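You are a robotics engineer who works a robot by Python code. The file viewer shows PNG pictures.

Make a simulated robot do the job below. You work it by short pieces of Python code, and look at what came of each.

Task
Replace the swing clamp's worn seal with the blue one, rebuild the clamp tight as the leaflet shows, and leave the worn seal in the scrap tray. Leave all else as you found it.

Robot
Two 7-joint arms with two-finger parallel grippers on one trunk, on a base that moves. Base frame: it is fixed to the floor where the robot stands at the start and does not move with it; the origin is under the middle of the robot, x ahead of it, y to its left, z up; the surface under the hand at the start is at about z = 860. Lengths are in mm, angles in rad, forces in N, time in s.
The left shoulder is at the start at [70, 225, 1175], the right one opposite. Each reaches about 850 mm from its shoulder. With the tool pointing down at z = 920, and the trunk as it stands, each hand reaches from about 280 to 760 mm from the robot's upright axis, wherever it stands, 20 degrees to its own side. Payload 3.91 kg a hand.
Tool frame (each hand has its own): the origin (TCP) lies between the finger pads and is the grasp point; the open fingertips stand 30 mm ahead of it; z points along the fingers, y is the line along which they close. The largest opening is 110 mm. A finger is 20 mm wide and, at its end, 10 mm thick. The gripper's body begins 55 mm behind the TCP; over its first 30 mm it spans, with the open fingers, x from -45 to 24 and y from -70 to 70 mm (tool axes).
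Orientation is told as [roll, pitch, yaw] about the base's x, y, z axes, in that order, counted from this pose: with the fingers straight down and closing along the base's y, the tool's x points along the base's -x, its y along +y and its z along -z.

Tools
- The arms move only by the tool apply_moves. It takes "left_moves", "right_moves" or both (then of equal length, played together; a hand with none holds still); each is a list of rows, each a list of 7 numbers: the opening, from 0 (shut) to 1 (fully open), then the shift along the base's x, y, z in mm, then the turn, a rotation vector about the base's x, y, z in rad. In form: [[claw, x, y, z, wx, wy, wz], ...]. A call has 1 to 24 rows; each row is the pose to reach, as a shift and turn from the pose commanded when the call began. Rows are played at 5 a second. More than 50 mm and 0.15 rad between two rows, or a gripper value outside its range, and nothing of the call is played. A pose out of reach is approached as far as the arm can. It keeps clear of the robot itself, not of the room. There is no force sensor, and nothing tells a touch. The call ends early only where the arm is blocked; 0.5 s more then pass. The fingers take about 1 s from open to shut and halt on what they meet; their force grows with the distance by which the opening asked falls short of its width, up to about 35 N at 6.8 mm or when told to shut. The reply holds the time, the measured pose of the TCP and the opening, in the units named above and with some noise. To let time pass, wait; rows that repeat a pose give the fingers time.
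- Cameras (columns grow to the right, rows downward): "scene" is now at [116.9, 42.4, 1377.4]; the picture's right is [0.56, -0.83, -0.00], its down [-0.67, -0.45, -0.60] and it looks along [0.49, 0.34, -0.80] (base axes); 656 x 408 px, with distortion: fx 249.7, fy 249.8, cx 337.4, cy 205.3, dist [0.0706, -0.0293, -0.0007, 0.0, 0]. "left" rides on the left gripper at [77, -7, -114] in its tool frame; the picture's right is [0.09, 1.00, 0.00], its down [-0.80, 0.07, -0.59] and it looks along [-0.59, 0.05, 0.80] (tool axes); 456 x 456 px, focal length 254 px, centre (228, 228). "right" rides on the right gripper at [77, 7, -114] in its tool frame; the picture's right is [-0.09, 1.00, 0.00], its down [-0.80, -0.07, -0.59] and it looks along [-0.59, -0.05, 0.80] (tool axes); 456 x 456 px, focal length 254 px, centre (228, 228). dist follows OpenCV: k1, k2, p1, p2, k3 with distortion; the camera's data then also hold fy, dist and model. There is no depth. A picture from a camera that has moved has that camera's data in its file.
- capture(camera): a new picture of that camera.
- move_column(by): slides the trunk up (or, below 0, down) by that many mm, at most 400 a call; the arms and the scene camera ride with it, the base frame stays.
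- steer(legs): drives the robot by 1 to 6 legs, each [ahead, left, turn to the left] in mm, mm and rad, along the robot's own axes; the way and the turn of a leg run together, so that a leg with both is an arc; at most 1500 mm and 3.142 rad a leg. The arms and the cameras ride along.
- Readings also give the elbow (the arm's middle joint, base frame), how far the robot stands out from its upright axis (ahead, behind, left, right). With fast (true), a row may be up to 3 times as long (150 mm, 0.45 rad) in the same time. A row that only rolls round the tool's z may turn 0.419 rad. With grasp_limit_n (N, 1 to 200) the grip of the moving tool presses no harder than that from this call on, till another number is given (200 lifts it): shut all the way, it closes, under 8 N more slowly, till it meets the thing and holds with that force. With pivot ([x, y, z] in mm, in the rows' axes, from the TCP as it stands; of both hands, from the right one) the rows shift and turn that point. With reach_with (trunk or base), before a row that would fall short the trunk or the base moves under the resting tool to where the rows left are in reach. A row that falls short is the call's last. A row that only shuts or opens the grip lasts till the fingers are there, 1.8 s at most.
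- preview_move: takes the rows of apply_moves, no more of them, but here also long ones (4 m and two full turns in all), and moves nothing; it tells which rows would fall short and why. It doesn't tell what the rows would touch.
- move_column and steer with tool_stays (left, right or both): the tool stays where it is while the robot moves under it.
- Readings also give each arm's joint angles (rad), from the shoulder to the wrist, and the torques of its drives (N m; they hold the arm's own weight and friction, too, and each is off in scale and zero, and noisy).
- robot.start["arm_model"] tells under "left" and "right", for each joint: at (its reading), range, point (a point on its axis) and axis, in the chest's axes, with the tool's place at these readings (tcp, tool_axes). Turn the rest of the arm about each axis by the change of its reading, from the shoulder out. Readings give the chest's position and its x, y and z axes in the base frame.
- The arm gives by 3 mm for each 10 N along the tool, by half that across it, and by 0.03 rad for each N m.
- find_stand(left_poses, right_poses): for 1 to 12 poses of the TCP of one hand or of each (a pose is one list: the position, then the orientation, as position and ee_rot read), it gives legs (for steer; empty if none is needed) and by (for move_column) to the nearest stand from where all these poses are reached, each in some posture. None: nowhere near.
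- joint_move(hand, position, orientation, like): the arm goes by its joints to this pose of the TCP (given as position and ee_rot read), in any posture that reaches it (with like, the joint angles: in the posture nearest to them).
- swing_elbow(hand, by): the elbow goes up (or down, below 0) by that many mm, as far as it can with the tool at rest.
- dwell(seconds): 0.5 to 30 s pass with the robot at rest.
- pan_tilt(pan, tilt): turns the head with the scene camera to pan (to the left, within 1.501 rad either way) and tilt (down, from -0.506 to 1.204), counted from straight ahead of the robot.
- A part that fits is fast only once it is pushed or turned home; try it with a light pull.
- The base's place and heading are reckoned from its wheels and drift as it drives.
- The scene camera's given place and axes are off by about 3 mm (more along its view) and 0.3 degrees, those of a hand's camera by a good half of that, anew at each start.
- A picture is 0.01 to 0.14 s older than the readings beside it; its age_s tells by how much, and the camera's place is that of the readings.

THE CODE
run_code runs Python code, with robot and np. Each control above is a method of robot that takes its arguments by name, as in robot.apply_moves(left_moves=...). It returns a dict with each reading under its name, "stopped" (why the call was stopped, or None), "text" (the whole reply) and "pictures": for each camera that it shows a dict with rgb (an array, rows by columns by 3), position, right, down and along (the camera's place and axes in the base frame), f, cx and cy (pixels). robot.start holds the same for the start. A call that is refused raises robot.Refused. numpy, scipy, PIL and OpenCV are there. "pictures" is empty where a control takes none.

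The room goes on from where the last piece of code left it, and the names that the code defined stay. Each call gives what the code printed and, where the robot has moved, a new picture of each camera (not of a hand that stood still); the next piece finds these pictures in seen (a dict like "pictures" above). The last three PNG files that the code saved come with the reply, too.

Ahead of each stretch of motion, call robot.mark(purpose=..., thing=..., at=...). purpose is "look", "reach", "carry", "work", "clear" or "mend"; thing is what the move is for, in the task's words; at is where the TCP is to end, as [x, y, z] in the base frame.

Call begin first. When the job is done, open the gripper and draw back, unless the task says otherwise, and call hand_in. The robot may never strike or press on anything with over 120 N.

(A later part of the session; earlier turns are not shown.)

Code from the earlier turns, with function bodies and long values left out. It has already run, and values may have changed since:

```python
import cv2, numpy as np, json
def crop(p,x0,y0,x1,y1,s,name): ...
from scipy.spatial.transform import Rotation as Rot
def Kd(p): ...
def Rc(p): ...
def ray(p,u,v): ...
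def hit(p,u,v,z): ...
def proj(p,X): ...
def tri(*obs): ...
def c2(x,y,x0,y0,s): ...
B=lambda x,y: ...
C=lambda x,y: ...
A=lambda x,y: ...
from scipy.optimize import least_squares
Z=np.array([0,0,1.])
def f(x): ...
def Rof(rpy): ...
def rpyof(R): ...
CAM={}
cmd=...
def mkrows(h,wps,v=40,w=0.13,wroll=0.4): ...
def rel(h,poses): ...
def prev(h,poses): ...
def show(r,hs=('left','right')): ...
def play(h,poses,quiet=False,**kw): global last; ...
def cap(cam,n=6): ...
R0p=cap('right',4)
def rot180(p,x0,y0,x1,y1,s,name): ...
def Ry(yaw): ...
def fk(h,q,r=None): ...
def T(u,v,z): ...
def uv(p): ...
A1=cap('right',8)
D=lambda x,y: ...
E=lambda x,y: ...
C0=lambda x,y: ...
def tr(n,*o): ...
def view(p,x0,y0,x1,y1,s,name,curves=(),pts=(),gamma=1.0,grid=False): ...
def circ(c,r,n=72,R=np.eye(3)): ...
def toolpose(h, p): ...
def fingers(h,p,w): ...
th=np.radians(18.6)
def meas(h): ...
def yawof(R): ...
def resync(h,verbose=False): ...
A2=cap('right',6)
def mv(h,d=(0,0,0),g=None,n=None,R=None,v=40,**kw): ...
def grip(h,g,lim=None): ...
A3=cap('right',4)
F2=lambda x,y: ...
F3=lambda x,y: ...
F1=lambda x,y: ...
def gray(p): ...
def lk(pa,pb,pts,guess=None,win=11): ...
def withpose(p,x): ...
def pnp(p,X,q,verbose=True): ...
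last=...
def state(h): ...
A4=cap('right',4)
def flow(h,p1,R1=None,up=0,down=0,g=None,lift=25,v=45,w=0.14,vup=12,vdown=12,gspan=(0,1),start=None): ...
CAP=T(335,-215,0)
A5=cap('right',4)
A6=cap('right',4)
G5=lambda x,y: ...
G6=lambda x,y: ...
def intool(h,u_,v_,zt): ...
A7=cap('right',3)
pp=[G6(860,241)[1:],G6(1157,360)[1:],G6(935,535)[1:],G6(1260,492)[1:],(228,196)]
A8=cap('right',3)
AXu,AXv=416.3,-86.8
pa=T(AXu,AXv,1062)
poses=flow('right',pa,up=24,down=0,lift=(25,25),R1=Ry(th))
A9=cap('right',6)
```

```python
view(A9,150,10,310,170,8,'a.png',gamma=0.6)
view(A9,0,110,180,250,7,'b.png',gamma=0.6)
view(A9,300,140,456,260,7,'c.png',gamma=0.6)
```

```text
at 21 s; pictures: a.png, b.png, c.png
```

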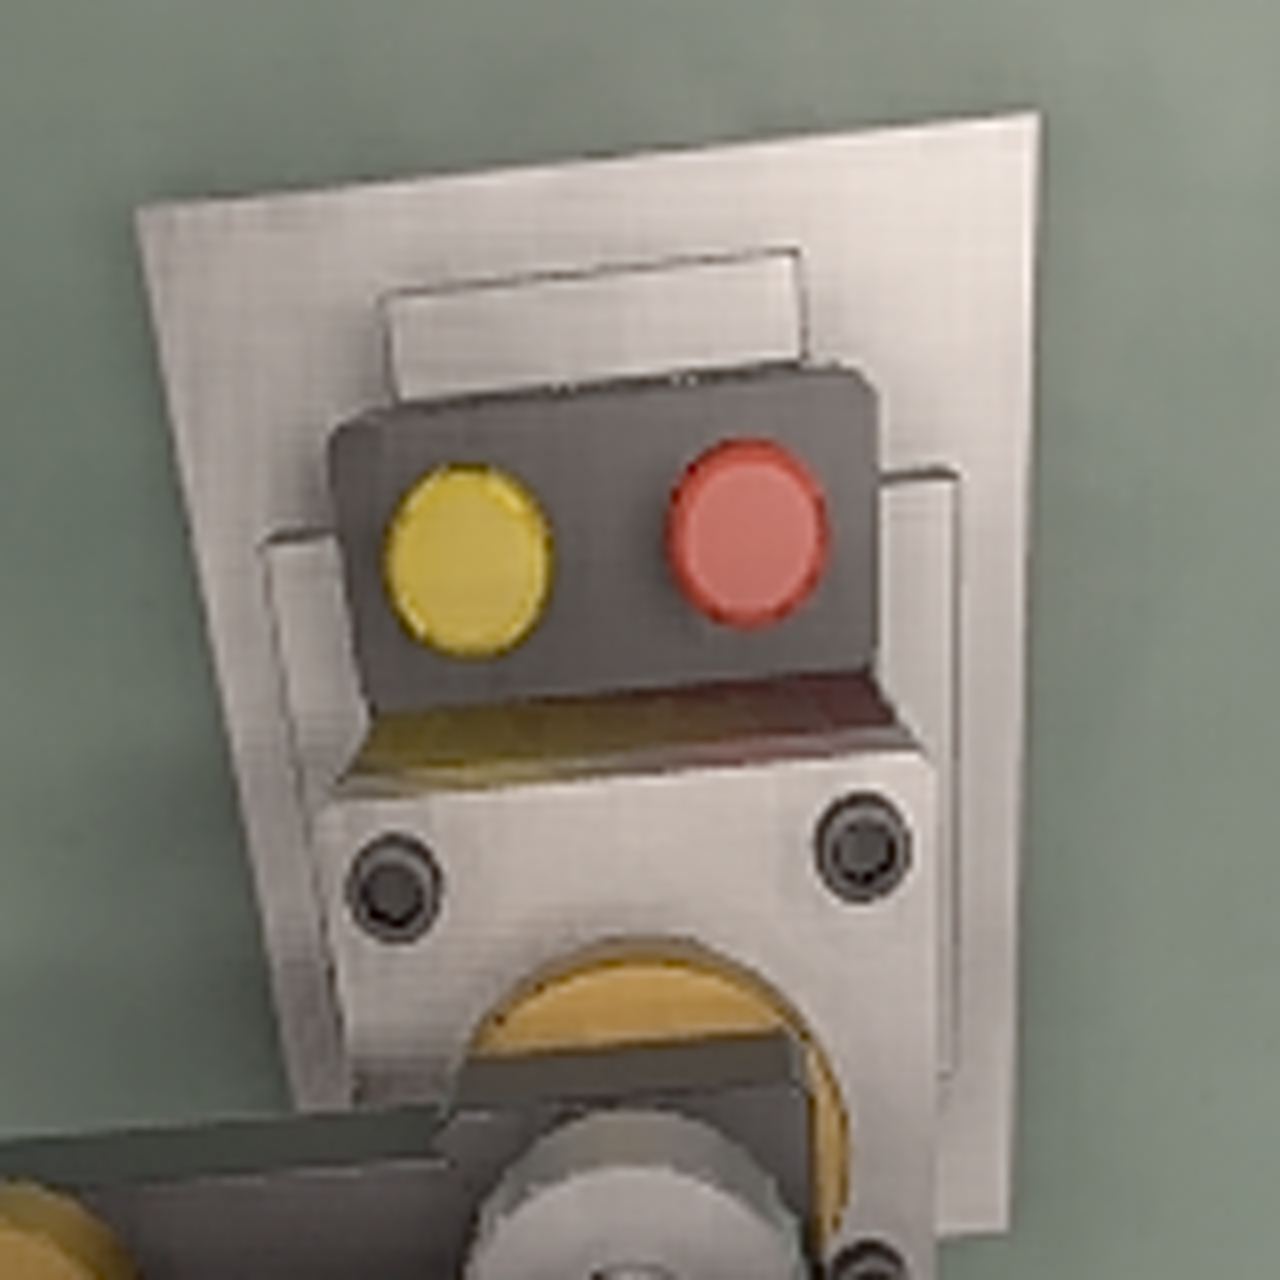

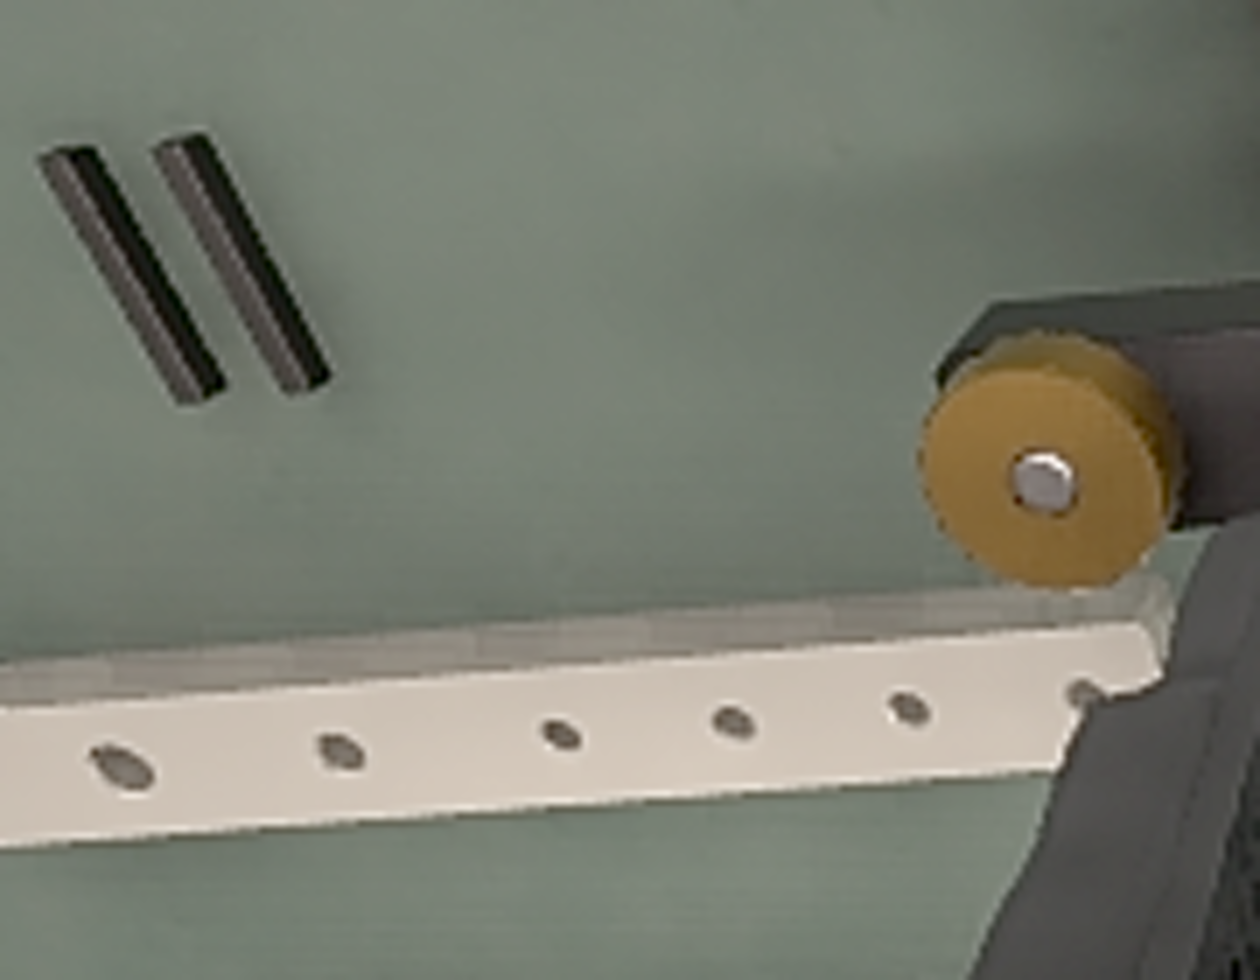

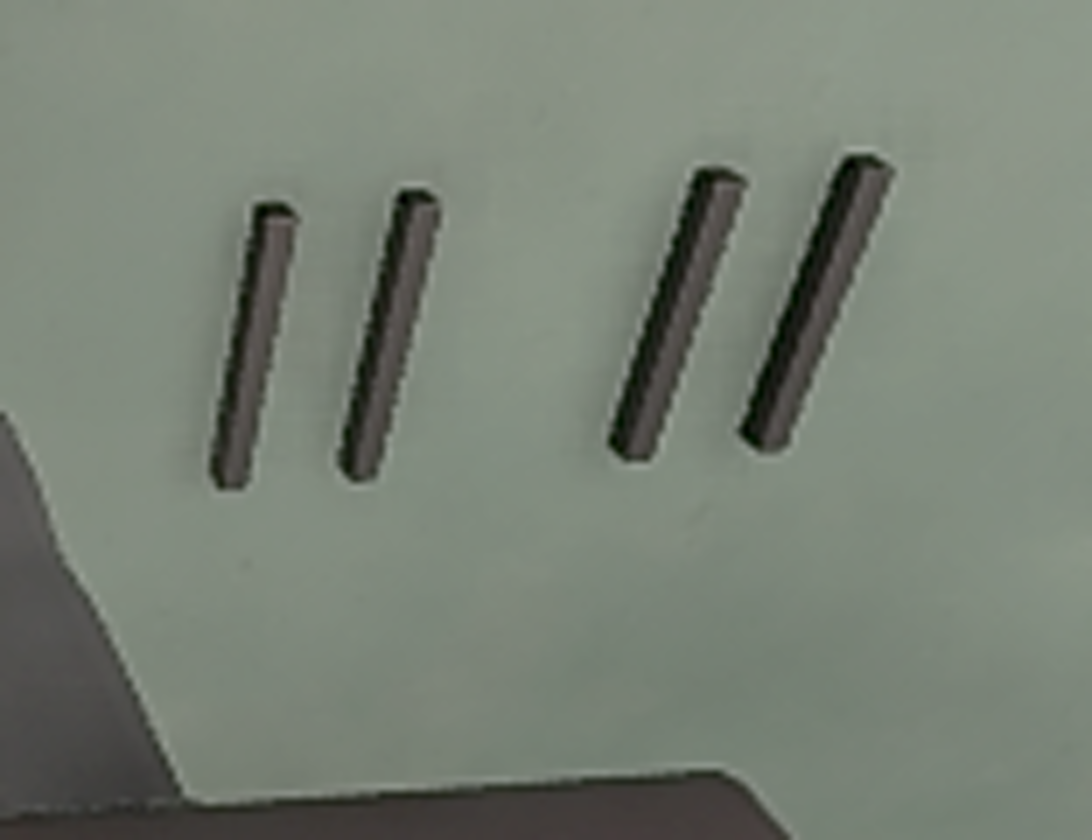

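```python
from scipy.sparse import lil_matrix
CAM0={'right':(np.array([77.,7,-114]),CAM['right'][1].copy()),'left':(np.array([77.,-7,-114]),CAM['left'][1].copy())}
CAM={h:(CAM0[h][0].copy(),CAM0[h][1].copy()) for h in CAM0}
def tp_given(h,p):
    t,Rct=CAM0[h];Rt=(Rct.T@Rc(p)).T;return p['position']-Rt@t,Rt
def setcam(k,o,Rt):
    t,Rct=CAM[k['h']];k['o']=np.array(o);k['Rt']=Rt;k['position']=o+Rt@t;k['right'],k['down'],k['along']=Rct@Rt.T
def mkkf(h,p,rd=None,c=None):
    k=dict(p);k['h']=h;k['pri']=[tp_given(h,p)]
    if rd is not None: k['pri'].append((np.array(rd[0],float),Rof(rd[1])))
    k['cmd']=c
    o=np.mean([a[0] for a in k['pri']],0);Rt=Rot.from_matrix([a[1] for a in k['pri']]).mean().as_matrix()
    setcam(k,o,Rt);k['obs']={};k['g']=cv2.GaussianBlur((p['rgb'].astype(np.float32)/255)**0.6,(0,0),0.6);return k
def fproj(k,X):
    Y=(np.atleast_2d(X)-k['position'])@np.array([k['right'],k['down'],k['along']]).T
    return Y[:,:2]/Y[:,2:]*k['f']+228
def fhit(k,q,z):
    d=np.c_[(np.atleast_2d(q)-228)/k['f'],np.ones(len(np.atleast_2d(q)))]@np.array([k['right'],k['down'],k['along']])
    return k['position']+d*((z-k['position'][2])/d[:,2])[:,None]
LM={};KF=[]
def addlm(n,k,q,z,rad=6,sz=3):
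    LM[n]=dict(X=fhit(k,np.array(q,float),z)[0],refs=[(k,np.array(q,float))],rad=rad,on=True,z0=z,sz=sz);k['obs'][n]=np.array(q,float)
def match(n,k,srch=7,thr=0.8):
    l=LM[n];X=l['X'];q=fproj(k,X)[0];r=l['rad']
    if (X-k['position'])@k['along']<30 or not(r+2<q[0]<453-r and r+2<q[1]<268-0.05*q[0]): return None
    dv=lambda kk:(X-kk['position'])/np.linalg.norm(X-kk['position'])
    kr,qr=max([a for a in l['refs'] if a[0] is not k] or l['refs'],key=lambda a:dv(a[0])@dv(k)+0.002*(a is l['refs'][0]))
    gx,gy=np.meshgrid(np.arange(-r,r+1),np.arange(-r,r+1));G=np.c_[gx.ravel(),gy.ravel()]
    m=fproj(kr,fhit(k,q+G,X[2]))-fproj(kr,X)+qr
    tpl=cv2.remap(kr['g'],m[:,0].reshape(gx.shape).astype(np.float32),m[:,1].reshape(gx.shape).astype(np.float32),cv2.INTER_CUBIC)
    c=q.copy()
    for it,s in enumerate((srch,1,1)):
        win=cv2.getRectSubPix(k['g'],(2*(r+s)+1,)*2,(float(c[0]),float(c[1])))
        M=cv2.matchTemplate(win,tpl,cv2.TM_CCOEFF_NORMED)
        j,i=np.unravel_index(M.argmax(),M.shape) if it==0 else (1,1)
        if i in(0,2*s) or j in(0,2*s): return None
        N=M[j-1:j+2,i-1:i+2].astype(float)
        gr=np.array([N[1,2]-N[1,0],N[2,1]-N[0,1]])/2
        H=np.array([[N[1,2]-2*N[1,1]+N[1,0],(N[2,2]+N[0,0]-N[0,2]-N[2,0])/4],[0,N[2,1]-2*N[1,1]+N[0,1]]]);H[1,0]=H[0,1]
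        if np.linalg.eigvalsh(H).max()>-2e-3: return None
        c=c+[i-s,j-s]+np.clip(-np.linalg.solve(H,gr),-1,1)
    return c if N[1,1]>thr else None
SP,SR=1.1,0.003
def solve(k,verbose=True):
    ns=[n for n in k['obs']];o0,Ra=k['o'].copy(),k['Rt'].copy()
    X=np.array([LM[n]['X'] for n in ns]).reshape(-1,3);Q=np.array([k['obs'][n] for n in ns]).reshape(-1,2)
    def f(x):
        setcam(k,o0+x[:3],Rot.from_rotvec(x[3:]).as_matrix()@Ra)
        e=((fproj(k,X)-Q)/0.25) if len(ns) else np.zeros((0,2));nn=np.linalg.norm(e,axis=1,keepdims=True);e=e*np.sqrt(np.log1p(nn**2/4)*4)/(nn+1e-9)
        return np.r_[e.ravel(),np.concatenate([np.r_[(k['o']-a)/SP,Rot.from_matrix(k['Rt']@b.T).as_rotvec()/SR] for a,b in k['pri']])]
    r=least_squares(f,np.zeros(6),x_scale=[1,1,1,.004,.004,.004]);f(r.x)
    k['sd']=np.sqrt(np.diag(np.linalg.inv(r.jac.T@r.jac)))
    e=np.linalg.norm(fproj(k,X)-Q,axis=1) if len(ns) else np.array([9.])
    if verbose: print('  pose',uv(k['o']),'rpy',np.round(rpyof(k['Rt']),4).tolist(),'n',len(ns),'med %.2f'%np.median(e),'sd',k['sd'][:3],'bad',[n for n,a in zip(ns,e) if a>0.8], ('true-cmd '+str(uv(k['o']-k['cmd'][0]))) if k['cmd'] else '')
    return dict(zip(ns,e))
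def locate(k,verbose=True):
    for s in(8,3):
        k['obs']={n:k['obs'][n] for n in k['obs'] if LM[n]['refs'][0][0] is k}
        for n in LM:
            if LM[n]['on'] and n not in k['obs']:
                c=match(n,k,s)
                if c is not None:k['obs'][n]=c
        e=solve(k,verbose and s==3)
    return k
K9=mkkf('right',A9,(last['right_position'],last['right_ee_rot']),(cmd['right']['p'].copy(),cmd['right']['R'].copy()))
a=lambda x,y:c2(x,y,150,10,8);b=lambda x,y:c2(x,y,0,110,7);c_=lambda x,y:c2(x,y,300,140,7)
for n,q,z,r in [('pFR',a(137,211),865,6),('pFL',a(1039,114),865,6),('pBL',a(1009,1231),865,5),('yel',a(469,563),907,12),('red',a(748,535),907,12),('sFR',a(395,892),953.5,7),('sFL',a(861,850),953.5,7),
  ('k1',a(388,299),877,5),('k2',a(797,252),877,5),('h6',b(123,768),880,6),('h5',b(341,751),880,6),('h4',b(561,734),880,6),('h3',b(733,722),880,6),('h2',b(909,708),880,6),('knob',b(1043,483),1006,7),
  ('r1',b(65,158),863,6),('r2',b(180,146),863,6),('r3',b(200,390),863,6),('r4',b(305,380),863,6)]+[('b%d'%i,c_(*q),863,6) for i,q in enumerate([(275,215),(417,203),(718,182),(866,168),(231,474),(359,466),(632,446),(764,436)])]:
    addlm(n,K9,q,z,r)
KF=[K9]
for nm,p,rd,c in [('A1',A1,([419.3,48.9,1080.1],[0,.001,.32]),None),('A2',A2,([422.2,46.6,1041.9],[-.005,.006,.326]),T(416.3,-87.6,1041.5)),('A3',A3,([422.7,47.8,1045.3],[.005,-.001,.328]),T(416.6,-86.3,1045.5)),('A4',A4,None,T(416.6,-86.3,1050.5)),('R0',R0p,(robot.start['right_position'],robot.start['right_ee_rot']),None)]:
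    k=mkkf('right',p,rd,None if c is None else (c,Ry(th)));print(nm);locate(k);KF.append(k)
```

```text
A1
  pose [ 413.7   -86.45 1080.36] rpy [-0.0012, -0.0018, 0.3207] n 27 med 0.10 sd [0.17 0.14 0.14] bad [] 
A2
  pose [ 416.02  -89.68 1041.75] rpy [-0.0032, 0.0046, 0.3264] n 26 med 0.10 sd [0.13 0.1  0.11] bad [] true-cmd [-0.28 -2.08  0.25]
A3
  pose [ 416.48  -88.33 1046.19] rpy [0.0049, -0.0018, 0.3284] n 26 med 0.09 sd [0.13 0.11 0.12] bad [] true-cmd [-0.12 -2.03  0.69]
A4
  pose [ 416.39  -88.64 1050.8 ] rpy [0.0046, -0.0011, 0.3282] n 26 med 0.10 sd [0.14 0.11 0.12] bad [] true-cmd [-0.21 -2.34  0.3 ]
R0
  pose [ 432.35 -276.55 1110.76] rpy [-0.0009, -0.003, -0.001] n 9 med 0.23 sd [0.46 0.45 0.53] bad []
at 21 s; pictures: none, as the robot has not moved
```

```python
def BA(he=(),verbose=True):
    ns=[n for n in LM if any(n in k['obs'] for k in KF)];ix={n:i for i,n in enumerate(ns)}
    X0=np.array([LM[n]['X'] for n in ns]);P0=[(k['o'].copy(),k['Rt'].copy()) for k in KF];nk=len(KF);nl=len(ns)
    H0={h:(CAM[h][0].copy(),CAM[h][1].copy()) for h in he};oh=6*nk+3*nl
    ob=[(np.array([ix[n] for n in k['obs']],int),np.array([k['obs'][n] for n in k['obs']]).reshape(-1,2)) for k in KF]
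    z0=np.array([LM[n]['z0'] for n in ns]);sz=np.array([LM[n]['sz'] for n in ns])
    def f(x):
        out=[]
        for j,h in enumerate(he):
            d=x[oh+6*j:oh+6*j+6];CAM[h]=(H0[h][0]+d[:3],H0[h][1]@Rot.from_rotvec(d[3:]).as_matrix())
        X=X0+x[6*nk:oh].reshape(-1,3)
        for i,k in enumerate(KF):
            d=x[6*i:6*i+6];setcam(k,P0[i][0]+d[:3],Rot.from_rotvec(d[3:]).as_matrix()@P0[i][1])
            e=(fproj(k,X[ob[i][0]])-ob[i][1])/0.2;nn=np.linalg.norm(e,axis=1,keepdims=True);out.append((e*np.sqrt(np.log1p(nn**2/4)*4)/(nn+1e-9)).ravel())
            out+=[np.r_[(k['o']-a)/SP,Rot.from_matrix(k['Rt']@b.T).as_rotvec()/SR] for a,b in k['pri']]
        out.append((X[:,2]-z0)/sz)
        for h in he: out.append(np.r_[(CAM[h][0]-CAM0[h][0])/1.5,Rot.from_matrix(CAM0[h][1].T@CAM[h][1]).as_rotvec()/0.004])
        return np.concatenate(out)
    nx=oh+6*len(he);m=len(f(np.zeros(nx)));Sp=lil_matrix((m,nx));r=0
    for i,k in enumerate(KF):
        for j in ob[i][0]:
            Sp[r:r+2,6*i:6*i+6]=1;Sp[r:r+2,6*nk+3*j:6*nk+3*j+3]=1
            if k['h'] in he: jj=he.index(k['h']);Sp[r:r+2,oh+6*jj:oh+6*jj+6]=1
            r+=2
        Sp[r:r+6*len(k['pri']),6*i:6*i+6]=1;r+=6*len(k['pri'])
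    for j in range(nl): Sp[r,6*nk+3*j+2]=1;r+=1
    for j in range(len(he)): Sp[r:r+6,oh+6*j:oh+6*j+6]=1;r+=6
    from scipy.optimize._numdiff import approx_derivative,group_columns
    Sp=Sp.tocsr();gc=group_columns(Sp);x=np.zeros(nx);lam=1e-6;c0=np.sum(f(x)**2)
    for it in range(12):
        fx=f(x);J=approx_derivative(f,x,method='2-point',abs_step=1e-6,sparsity=(Sp,gc),f0=fx);Hh=(J.T@J).toarray();g=J.T@fx
        for _ in range(8):
            dx=-np.linalg.solve(Hh+lam*np.diag(np.diag(Hh))+1e-6*np.eye(nx),g);c1=np.sum(f(x+dx)**2)
            if c1<c0: x=x+dx;lam/=10;break
            lam=max(lam*30,1e-6)
        if c0-c1<0.05: break
        c0=c1
    f(x);sd=np.sqrt(np.diag(np.linalg.inv(Hh+1e-6*np.eye(nx))))
    for n in ns: LM[n]['X']=X0[ix[n]]+x[6*nk+3*ix[n]:6*nk+3*ix[n]+3];LM[n]['sd']=sd[6*nk+3*ix[n]:6*nk+3*ix[n]+3]
    if verbose:
        print('cost',c0,'m',m,'it',it)
        for j,h in enumerate(he): print(h,CAM[h][0],Rot.from_matrix(CAM0[h][1].T@CAM[h][1]).as_rotvec()*1000,'sd',sd[oh+6*j:oh+6*j+3],sd[oh+6*j+3:oh+6*j+6]*1000)
def lms(*ns):
    for n in ns or LM: print(n,uv(LM[n]['X']),LM[n].get('sd'),sum(n in k['obs'] for k in KF))
BA();lms()
for k in KF: solve(k)
a9=lambda x,y:np.array(c2(x,y,150,90,8))
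for z in(1010,1012,1014): print('nut',z,[uv(p) for p in fhit(K9,np.array([a9(630,525),a9(640,837),a9(463,690),a9(812,675)]),z)])
for z in(1018,1020,1022): print('rod',z,[uv(p) for p in fhit(K9,np.array([a9(637,733),a9(580,735),a9(697,730)]),z)])
```

```text
cost 38.89346527049701 m 375 it 2
pFR [ 331.27 -141.59  865.93] [0.4  0.69 2.88] 5
pFL [330.86 -32.47 864.3 ] [0.45 0.58 2.76] 5
pBL [470.12 -32.26 865.15] [1.06 0.9  2.73] 5
yel [ 367.47 -103.08  906.99] [0.52 0.4  2.87] 5
red [367.39 -71.01 906.99] [0.45 0.44 2.82] 5
sFR [ 391.84 -110.94  953.22] [0.81 0.39 2.63] 5
sFL [391.67 -62.92 953.26] [0.63 0.55 2.52] 5
k1 [ 342.47 -111.41  877.39] [0.4  0.48 2.92] 5
k2 [341.84 -62.79 877.64] [0.38 0.44 2.86] 5
h6 [ 515.73 -391.81  880.82] [1.02 0.88 1.06] 6
h5 [ 515.37 -347.05  880.41] [0.94 0.73 1.02] 6
h4 [ 514.99 -301.68  880.88] [0.88 0.61 0.99] 6
h3 [ 515.41 -267.2   880.19] [0.85 0.54 1.  ] 6
h2 [ 515.4  -232.12  880.01] [0.83 0.47 1.01] 6
knob [ 416.12 -146.46 1005.59] [1.12 0.55 1.86] 5
r1 [ 405.75 -349.84  862.79] [0.64 0.83 1.11] 3
r2 [ 405.48 -329.48  862.63] [0.61 0.77 1.03] 6
r3 [ 447.01 -348.48  863.85] [0.74 0.79 1.05] 6
r4 [ 447.14 -329.14  862.79] [0.72 0.74 1.04] 6
b0 [487.31  50.6  862.66] [0.94 1.52 2.56] 5
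b1 [486.93  76.25 863.11] [0.87 1.69 2.5 ] 5
b2 [487.31 130.85 862.71] [0.74 2.03 2.4 ] 5
b3 [487.01 157.45 862.3 ] [0.69 2.19 2.36] 5
b4 [543.19  50.82 863.79] [1.36 1.68 2.55] 5
b5 [544.02  77.05 862.78] [1.28 1.85 2.51] 5
b6 [543.5  131.04 863.16] [1.13 2.21 2.44] 5
b7 [543.59 157.26 862.71] [1.06 2.38 2.41] 5
  pose [ 418.44  -89.38 1060.73] rpy [0.0022, 0.0073, 0.327] n 27 med 0.06 sd [0.14 0.12 0.12] bad [] true-cmd [ 2.14 -2.58 -1.27]
  pose [ 413.51  -86.23 1080.26] rpy [-0.0008, -0.0011, 0.3197] n 27 med 0.08 sd [0.17 0.14 0.13] bad [] 
  pose [ 415.77  -89.43 1041.65] rpy [-0.0031, 0.0051, 0.3256] n 26 med 0.05 sd [0.12 0.1  0.11] bad [] true-cmd [-0.53 -1.83  0.15]
  pose [ 416.24  -88.09 1046.08] rpy [0.005, -0.0013, 0.3275] n 26 med 0.05 sd [0.13 0.1  0.11] bad [] true-cmd [-0.36 -1.79  0.58]
  pose [ 416.16  -88.41 1050.69] rpy [0.0048, -0.0006, 0.3273] n 26 med 0.06 sd [0.14 0.11 0.12] bad [] true-cmd [-0.44 -2.11  0.19]
  pose [ 432.02 -276.34 1110.42] rpy [-0.0005, -0.0016, -0.0003] n 9 med 0.08 sd [0.45 0.44 0.5 ] bad [] 
nut 1010 [array([ 402.04,  -87.58, 1010.  ]), array([ 431.24,  -89.03, 1010.  ]), array([ 415.54, -103.31, 1010.  ]), array([ 416.64,  -72.88, 1010.  ])]
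nut 1012 [array([ 401.32,  -87.52, 1012.  ]), array([ 430.16,  -88.96, 1012.  ]), array([ 414.65, -103.07, 1012.  ]), array([ 415.74,  -73.  , 1012.  ])]
nut 1014 [array([ 400.6 ,  -87.47, 1014.  ]), array([ 429.08,  -88.89, 1014.  ]), array([ 413.77, -102.82, 1014.  ]), array([ 414.84,  -73.13, 1014.  ])]
rod 1018 [array([ 417.07,  -88.22, 1018.  ]), array([ 416.85,  -93.03, 1018.  ]), array([ 417.21,  -83.17, 1018.  ])]
rod 1020 [array([ 416.11,  -88.16, 1020.  ]), array([ 415.9,  -92.9, 1020. ]), array([ 416.25,  -83.16, 1020.  ])]
rod 1022 [array([ 415.16,  -88.09, 1022.  ]), array([ 414.96,  -92.77, 1022.  ]), array([ 415.3 ,  -83.16, 1022.  ])]
at 21 s; pictures: none, as the robot has not moved
```

```python
def look(h='right',n=4,keep=True,verbose=True):
    p=cap(h,n);k=mkkf(h,p,(last[h+'_position'],last[h+'_ee_rot']),(cmd[h]['p'].copy(),cmd[h]['R'].copy()));locate(k,verbose)
    if keep: KF.append(k)
    return k
def aim(k,p,R=None):
    """command pose that brings the true tool to p,R, from the error seen in picture k"""
    pc=np.array(p,float)-(k['o']-k['cmd'][0])
    Rcm=None if R is None else k['cmd'][1]@k['Rt'].T@R
    return pc,Rcm
AXu,AXv=415.8,-88.1
pc,Rcm=aim(K9,T(AXu,AXv,1031),Ry(th))
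pc=pc+T(1.0,0,-0.7)
robot.mark(purpose='reach',thing='knurled nut',at=T(AXu,AXv,1031).tolist())
r=play('right',mkrows('right',[dict(p=pc+Z*18,R=Rcm,n=1),dict(p=pc,n=2)]),quiet=True);state('right')
K=look();view(K,150,110,310,270,8,'a.png',[circ(T(AXu,AXv,1012),15),circ(T(AXu,AXv,998),15)],gamma=0.55)
print([l for l in last['text'].split('\n') if 'allow' in l])
```

```text
right cmd [ 414.66  -85.52 1031.57] read-cmd [ 2.62 -2.07 -0.97] cam-cmd [ 3.9  -1.62  0.29] rerr [-0.006, 0.003, 0.006] [-0.003, 0.002, 0.005] w 46.3 
     tq [13.34, 3.9, 6.35, -4.55, 0.11, 0.02, 0.03] q [2.243, 0.056, -1.92, 1.681, -1.192, 0.628, 2.869]
  pose [ 417.11  -87.6  1030.98] rpy [-0.0046, -0.0031, 0.327] n 24 med 0.10 sd [0.12 0.1  0.11] bad [] true-cmd [ 2.44 -2.08 -0.59]
["right joints allow a turn about the tool's z of: [0.175, -4.363]"]
at 22 s; pictures: scene, right, a.png
```

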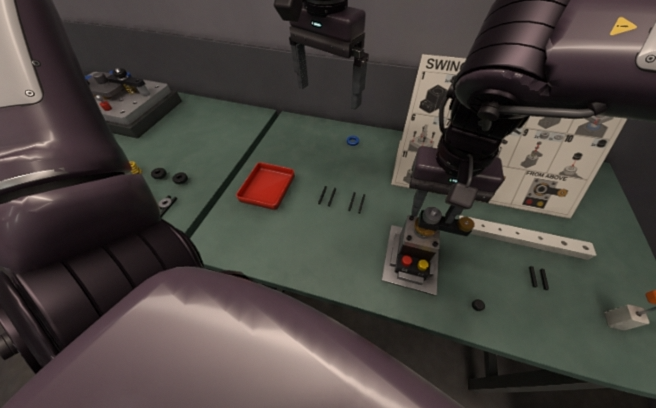

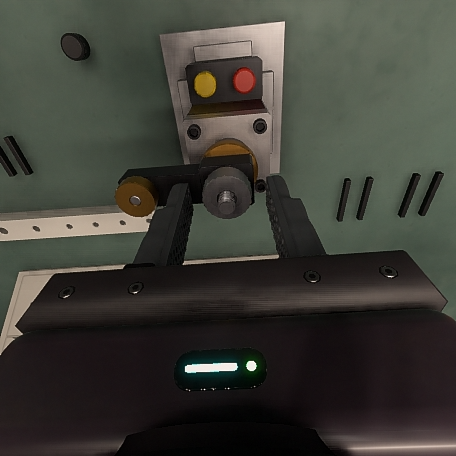

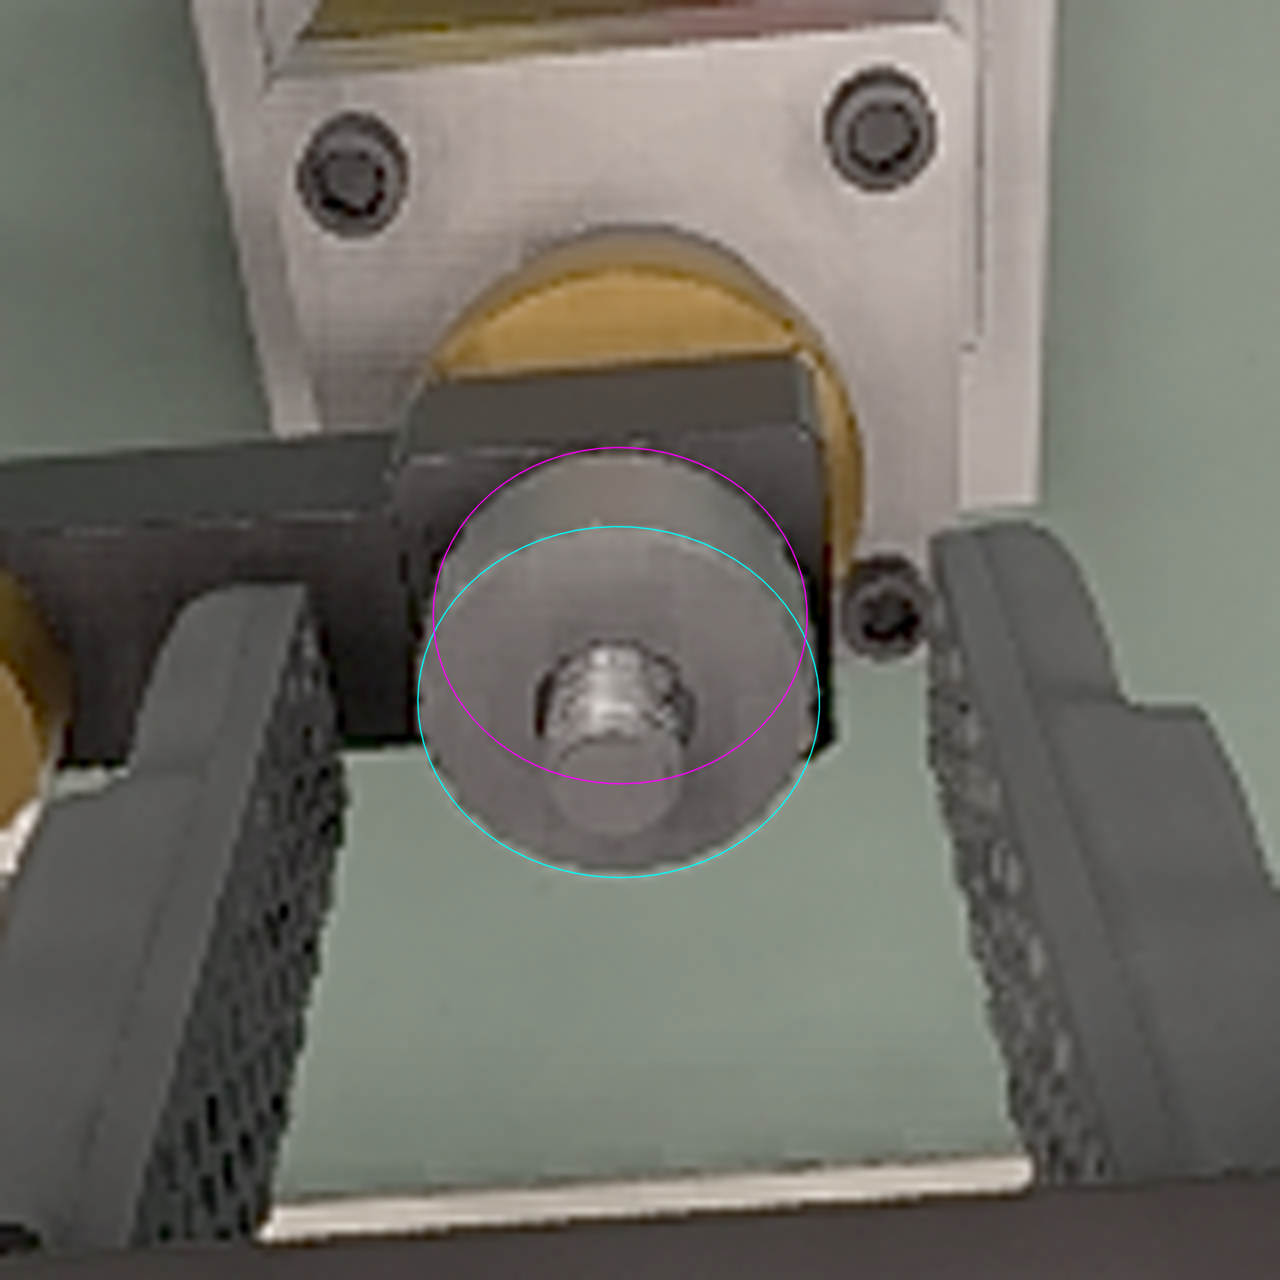

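```python
def Rz(a): return Rot.from_rotvec([0,0,a]).as_matrix()
def turnrows(h,ang,dz=0,step=0.4,g=None,start=None):
    c=start or cmd[h];n=int(np.ceil(abs(ang)/step-1e-6));ax=-c['R'][:,2]
    return [(c['p']+Z*dz*(i+1)/n,Rot.from_rotvec(ax*ang*(i+1)/n).as_matrix()@c['R'],c['g'] if g is None else g) for i in range(n)]
pc,Rcm=aim(K,T(AXu,AXv,1031),Ry(th))
robot.mark(purpose='reach',thing='knurled nut',at=T(AXu,AXv,1031).tolist())
play('right',[(pc,Rcm,cmd['right']['g']),(pc,Rcm,0.0)],quiet=True,grasp_limit_n=200)
state('right');Kn0=look()
robot.mark(purpose='work',thing='knurled nut',at=T(AXu,AXv,1031).tolist())
play('right',turnrows('right',0.4,step=0.2),quiet=True);state('right')
Kn1=look();view(Kn1,130,100,330,260,6,'a.png',gamma=0.55)
print(uv(fhit(Kn1,Kn1['obs']['knob'],LM['knob']['X'][2])[0]) if 'knob' in Kn1['obs'] else None,uv(LM['knob']['X']))
r=prev('right',turnrows('right',5.3))
```

```text
right cmd [ 413.36  -86.02 1031.59] read-cmd [ 1.75 -2.74 -0.49] cam-cmd [ 2.7  -2.5   0.64] rerr [-0.002, 0.008, 0.003] [-0.003, 0.005, 0.001] w 29.0 
     tq [13.8, 4.58, 6.39, -5.17, -0.09, -0.09, 0.02] q [2.239, 0.066, -1.916, 1.688, -1.192, 0.628, 2.875]
  pose [ 415.29  -88.39 1030.8 ] rpy [0.0012, 0.0019, 0.3214] n 25 med 0.08 sd [0.12 0.1  0.11] bad [] true-cmd [ 1.93 -2.37 -0.79]
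right cmd [ 413.36  -86.02 1031.59] read-cmd [ 1.49 -2.24 -0.49] cam-cmd [ 1.53 -1.15 -1.33] rerr [-0.0, 0.001, -0.001] [0.003, 0.0, -0.001] w 29.0 
     tq [13.98, 4.75, 5.33, -4.6, -0.41, 0.07, -0.12] q [2.286, 0.058, -1.965, 1.71, -1.114, 0.654, 2.517]
  pose [ 414.92  -88.45 1030.85] rpy [0.003, -0.0058, 0.7153] n 16 med 0.16 sd [0.16 0.14 0.17] bad ['b5'] true-cmd [ 1.56 -2.43 -0.75]
None [ 416.12 -146.46 1005.59]
right hand would fall short: row 9, 10, 11, 12, 13, 14 (row 9: joint 5, 7 at its end (1 is at the shoulder); short by 1.0 mm and 2.217 rad; another posture of the arm reaches the last pose; with reach_with the robot looks for a place from which the rows are in reach)
at 24 s; pictures: scene, right, a.png
```

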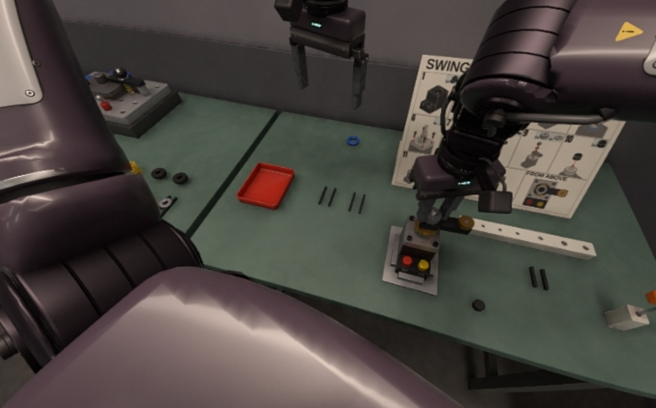

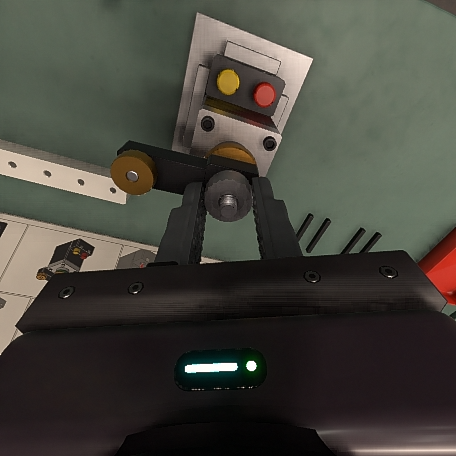

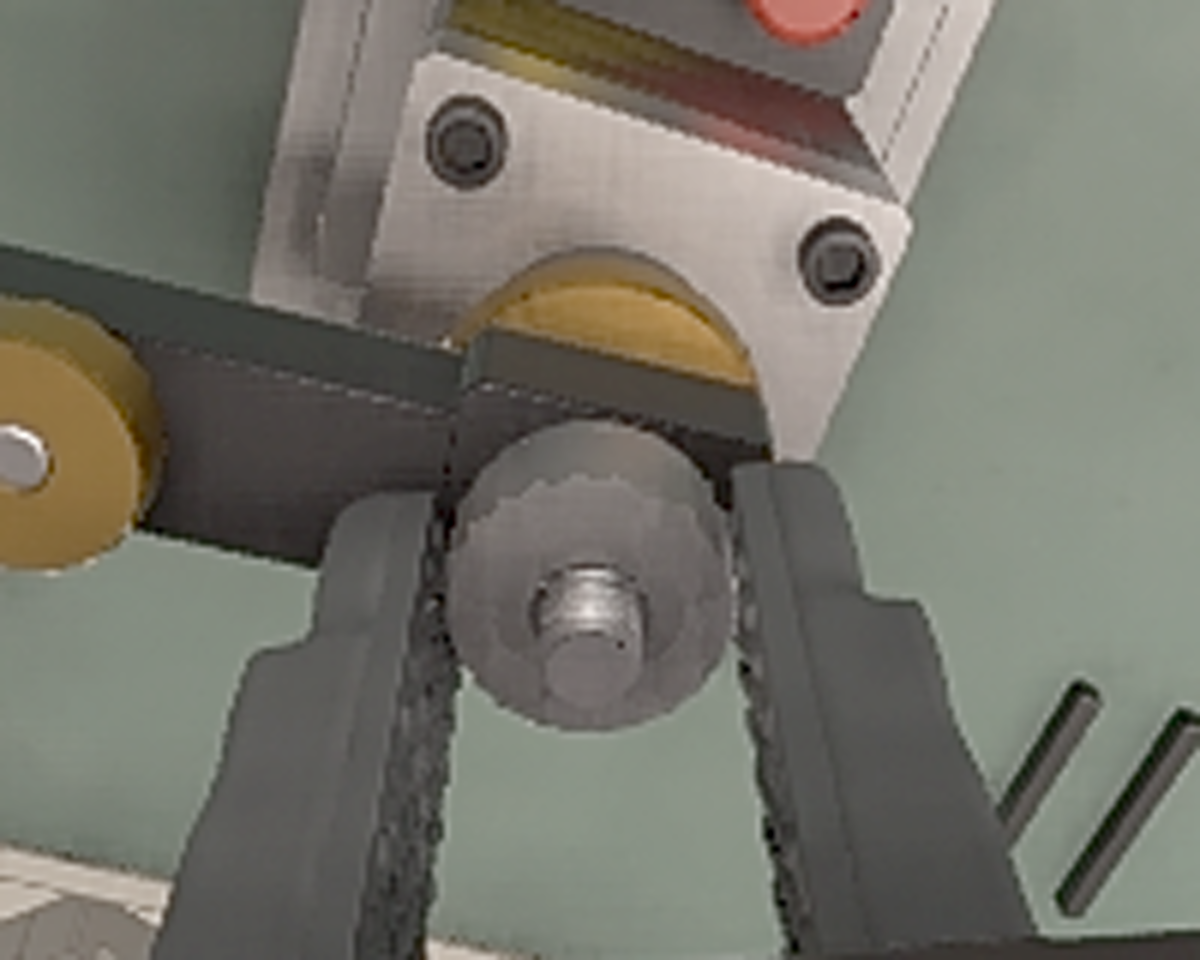

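```python
def rel(h,poses):
    c=cmd[h];out=[];pv=np.zeros(3)
    for p,R,g in poses:
        rv=Rot.from_matrix(R@c['R'].T).as_rotvec();a=np.linalg.norm(rv)
        if a>1e-9:
            rv=min([rv*(a+2*np.pi*k)/a for k in(-2,-1,0,1)],key=lambda q:np.linalg.norm(q-pv))
        pv=rv;out.append([float(np.clip(g,0,1)),*map(float,p-c['p']),*map(float,rv)])
    return out
q=match('knob',Kn1,14);X=fhit(Kn1,q,LM['knob']['X'][2])[0];d=uv(X)-[AXu,AXv,0];print(q,uv(X),np.degrees(np.arctan2(d[0],-d[1])))
for k in (Kn0,K,K9): print(uv(fhit(k,k['obs']['knob'],LM['knob']['X'][2])[0]))
r=prev('right',turnrows('right',5.3))
print([l for l in last['text'].split('\n') if 'allow' in l])
view(Kn0,190,160,270,235,14,'a.png',gamma=0.55);view(Kn1,190,160,270,235,14,'b.png',gamma=0.55)
```

```text
[131.48 175.61] [ 419.41 -146.44 1005.59] 3.5364812016046665
[ 416.1  -146.62 1005.59]
[ 416.12 -146.53 1005.59]
[ 416.12 -146.5  1005.59]
every row is in reach
["right joints allow a turn about the tool's z of: [0.524, -4.014]"]
at 24 s; pictures: scene, a.png, b.png
```

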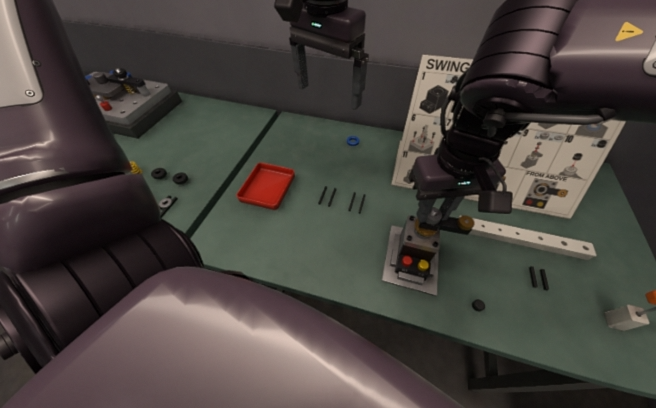

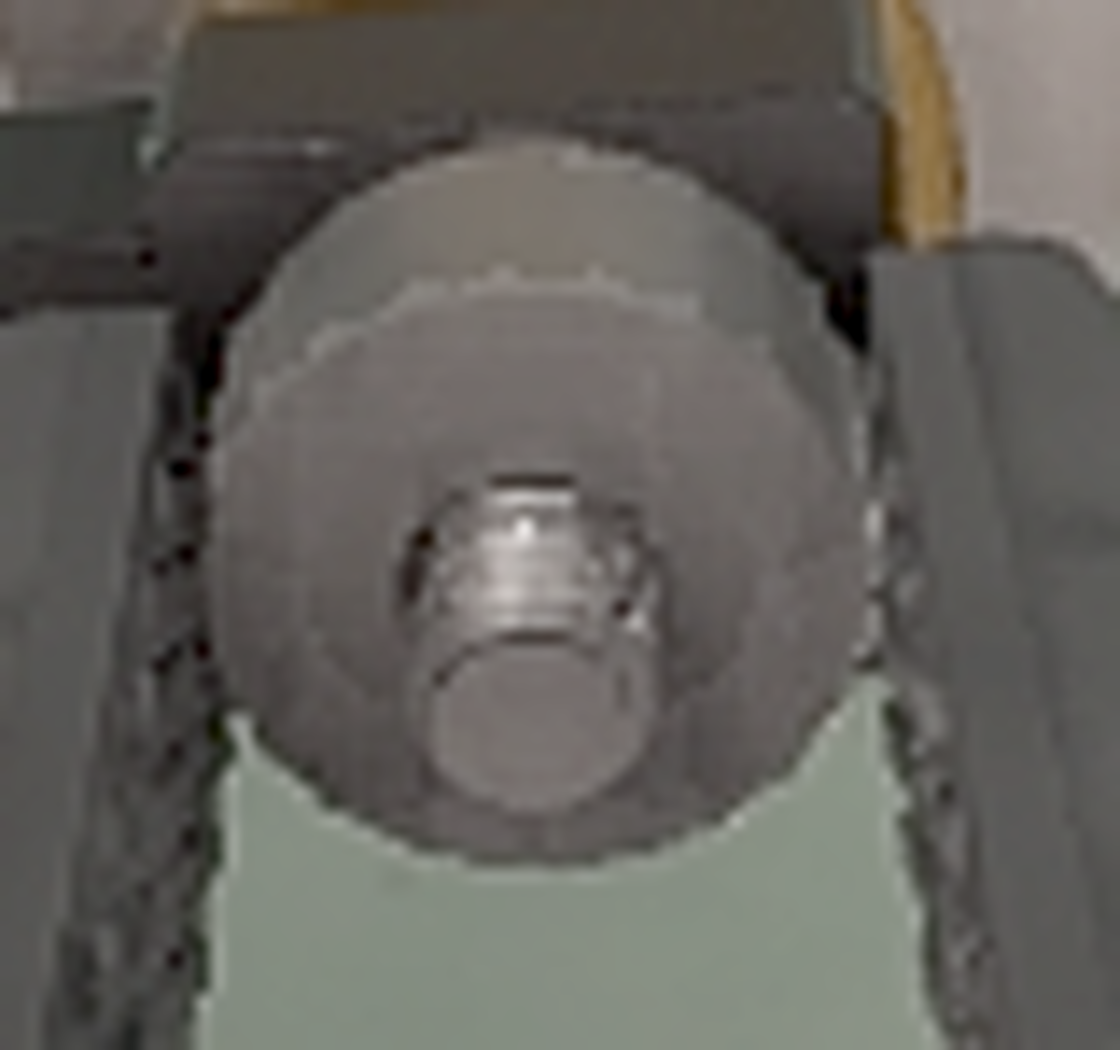

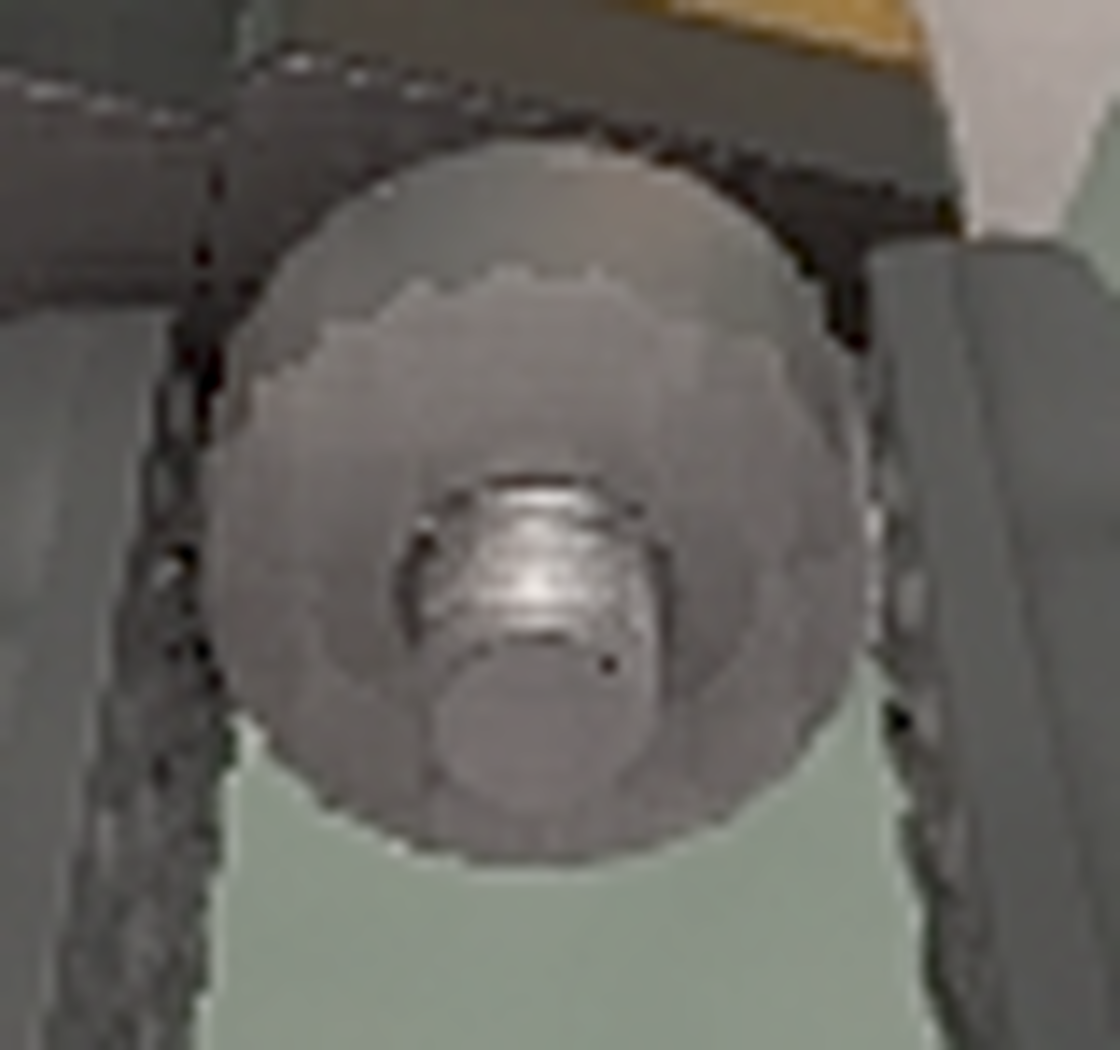

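```python
LM['knob']['on']=False
Kn1['obs'].pop('knob',None)
robot.mark(purpose='work',thing='knurled nut',at=T(AXu,AXv,1032).tolist())
play('right',turnrows('right',1.2,dz=0.3),quiet=True);state('right')
Kn2=look();view(Kn2,190,160,270,235,10,'a.png',gamma=0.55)
q=match('knob',Kn2,14)
if q is not None:
    X=fhit(Kn2,q,LM['knob']['X'][2])[0];d=uv(X)-[AXu,AXv,0];print(q,uv(X),np.degrees(np.arctan2(d[0],-d[1])))
view(Kn2,0,0,456,280,3,'b.png',gamma=0.6,pts=[LM[n]['X'] for n in LM])
```

```text
right cmd [ 413.36  -86.02 1031.89] read-cmd [ 1.46 -0.75  0.01] cam-cmd [ 2.06 -1.55 -0.07] rerr [0.002, -0.002, 0.005] [0.002, -0.001, 0.006] w 28.9 
     tq [13.96, 6.08, 4.13, -5.32, -0.73, 0.33, -0.06] q [2.442, 0.005, -2.122, 1.759, -0.857, 0.75, 1.435]
  pose [ 415.08  -88.64 1031.18] rpy [-0.0069, -0.0022, 1.9259] n 8 med 0.26 sd [0.35 0.29 0.36] bad ['yel'] true-cmd [ 1.72 -2.61 -0.71]
at 25 s; pictures: scene, right, a.png, b.png
```

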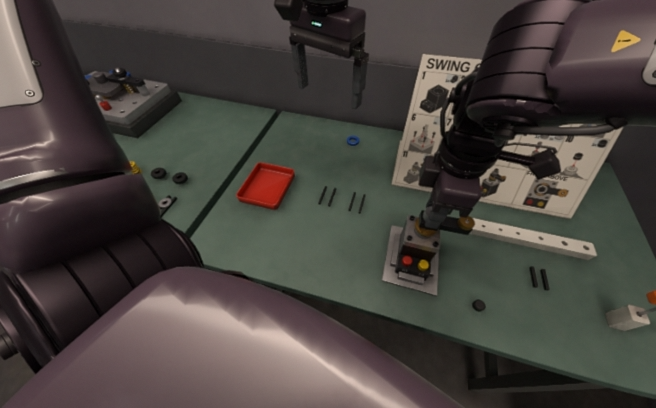

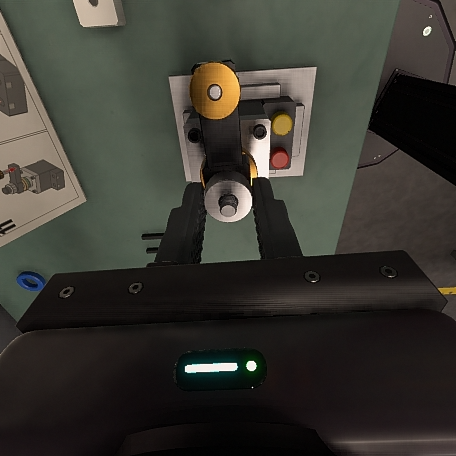

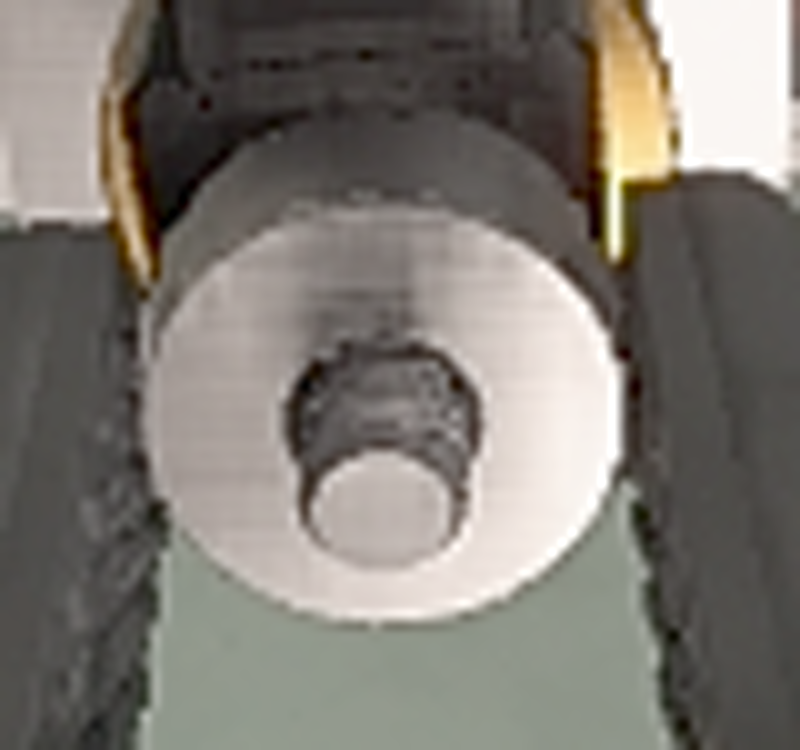

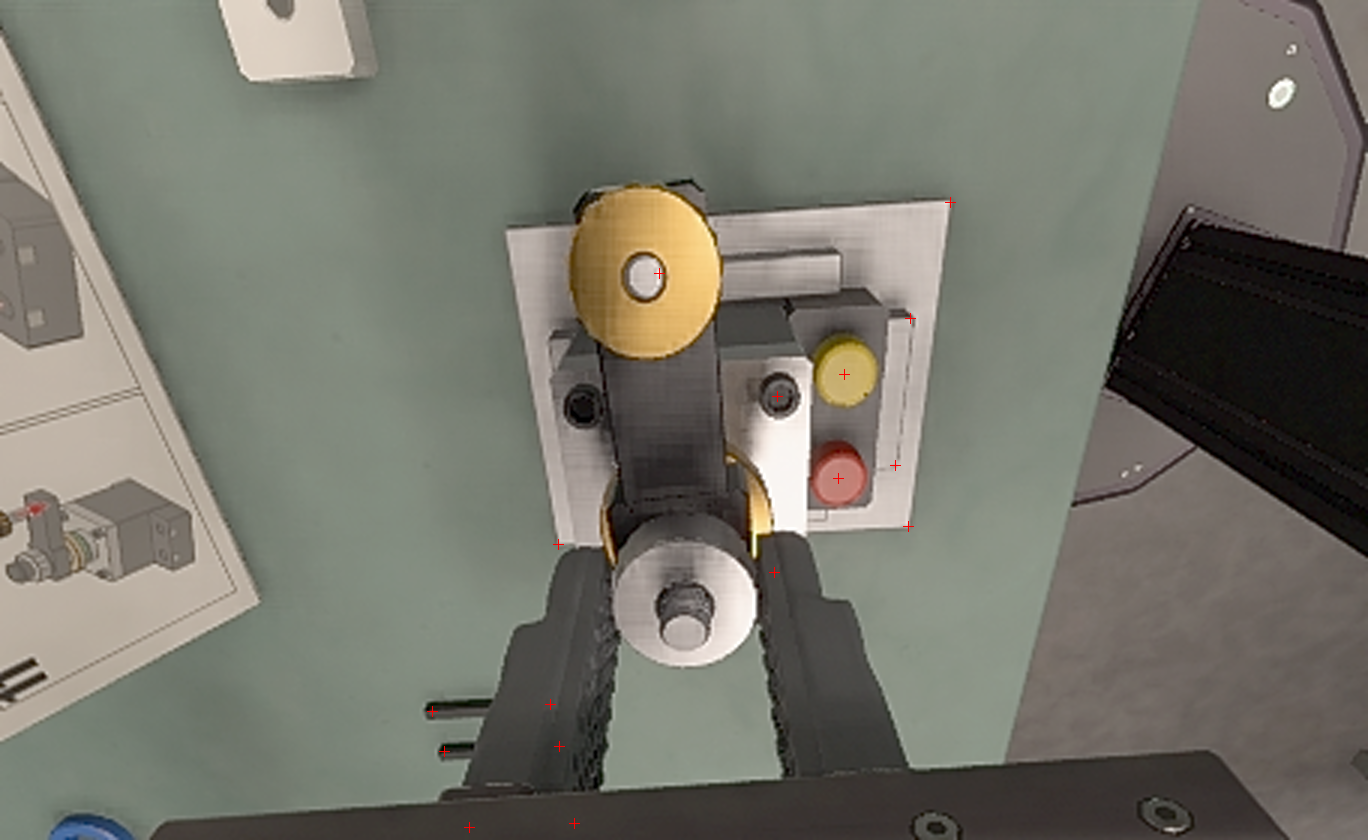

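```python
q3=lambda x,y:c2(x,y,0,0,3)
addlm('pBR',Kn2,q3(506,228),865);addlm('sBR',Kn2,q3(582,406),953.5,6);addlm('lfBL',Kn2,q3(259,601),865,7)
def addrefs(k):
    for n in k['obs']:
        if all(a[0] is not k for a in LM[n]['refs']): LM[n]['refs'].append((k,k['obs'][n]))
addrefs(Kn1);addrefs(Kn2)
play('right',turnrows('right',1.55,dz=0.9),quiet=True);state('right')
Kn3=look();view(Kn3,190,160,270,235,10,'a.png',gamma=0.55)
view(Kn3,0,0,456,280,3,'b.png',gamma=0.6,pts=[LM[n]['X'] for n in LM])
```

```text
right cmd [ 413.36  -86.02 1032.79] read-cmd [ 1.24 -0.78 -0.39] cam-cmd [ 1.03 -1.17 -1.46] rerr [0.009, -0.005, 0.0] [0.005, -0.001, -0.001] w 28.9 
     tq [13.58, 6.36, 3.54, -6.94, -0.3, 0.15, -0.04] q [2.583, -0.07, -2.276, 1.796, -0.56, 0.815, 0.042]
  pose [ 415.92  -88.2  1031.14] rpy [-0.0059, 0.0107, -2.8102] n 4 med 0.28 sd [0.35 0.36 0.42] bad [] true-cmd [ 2.56 -2.18 -1.65]
at 26 s; pictures: scene, right, a.png, b.png
```

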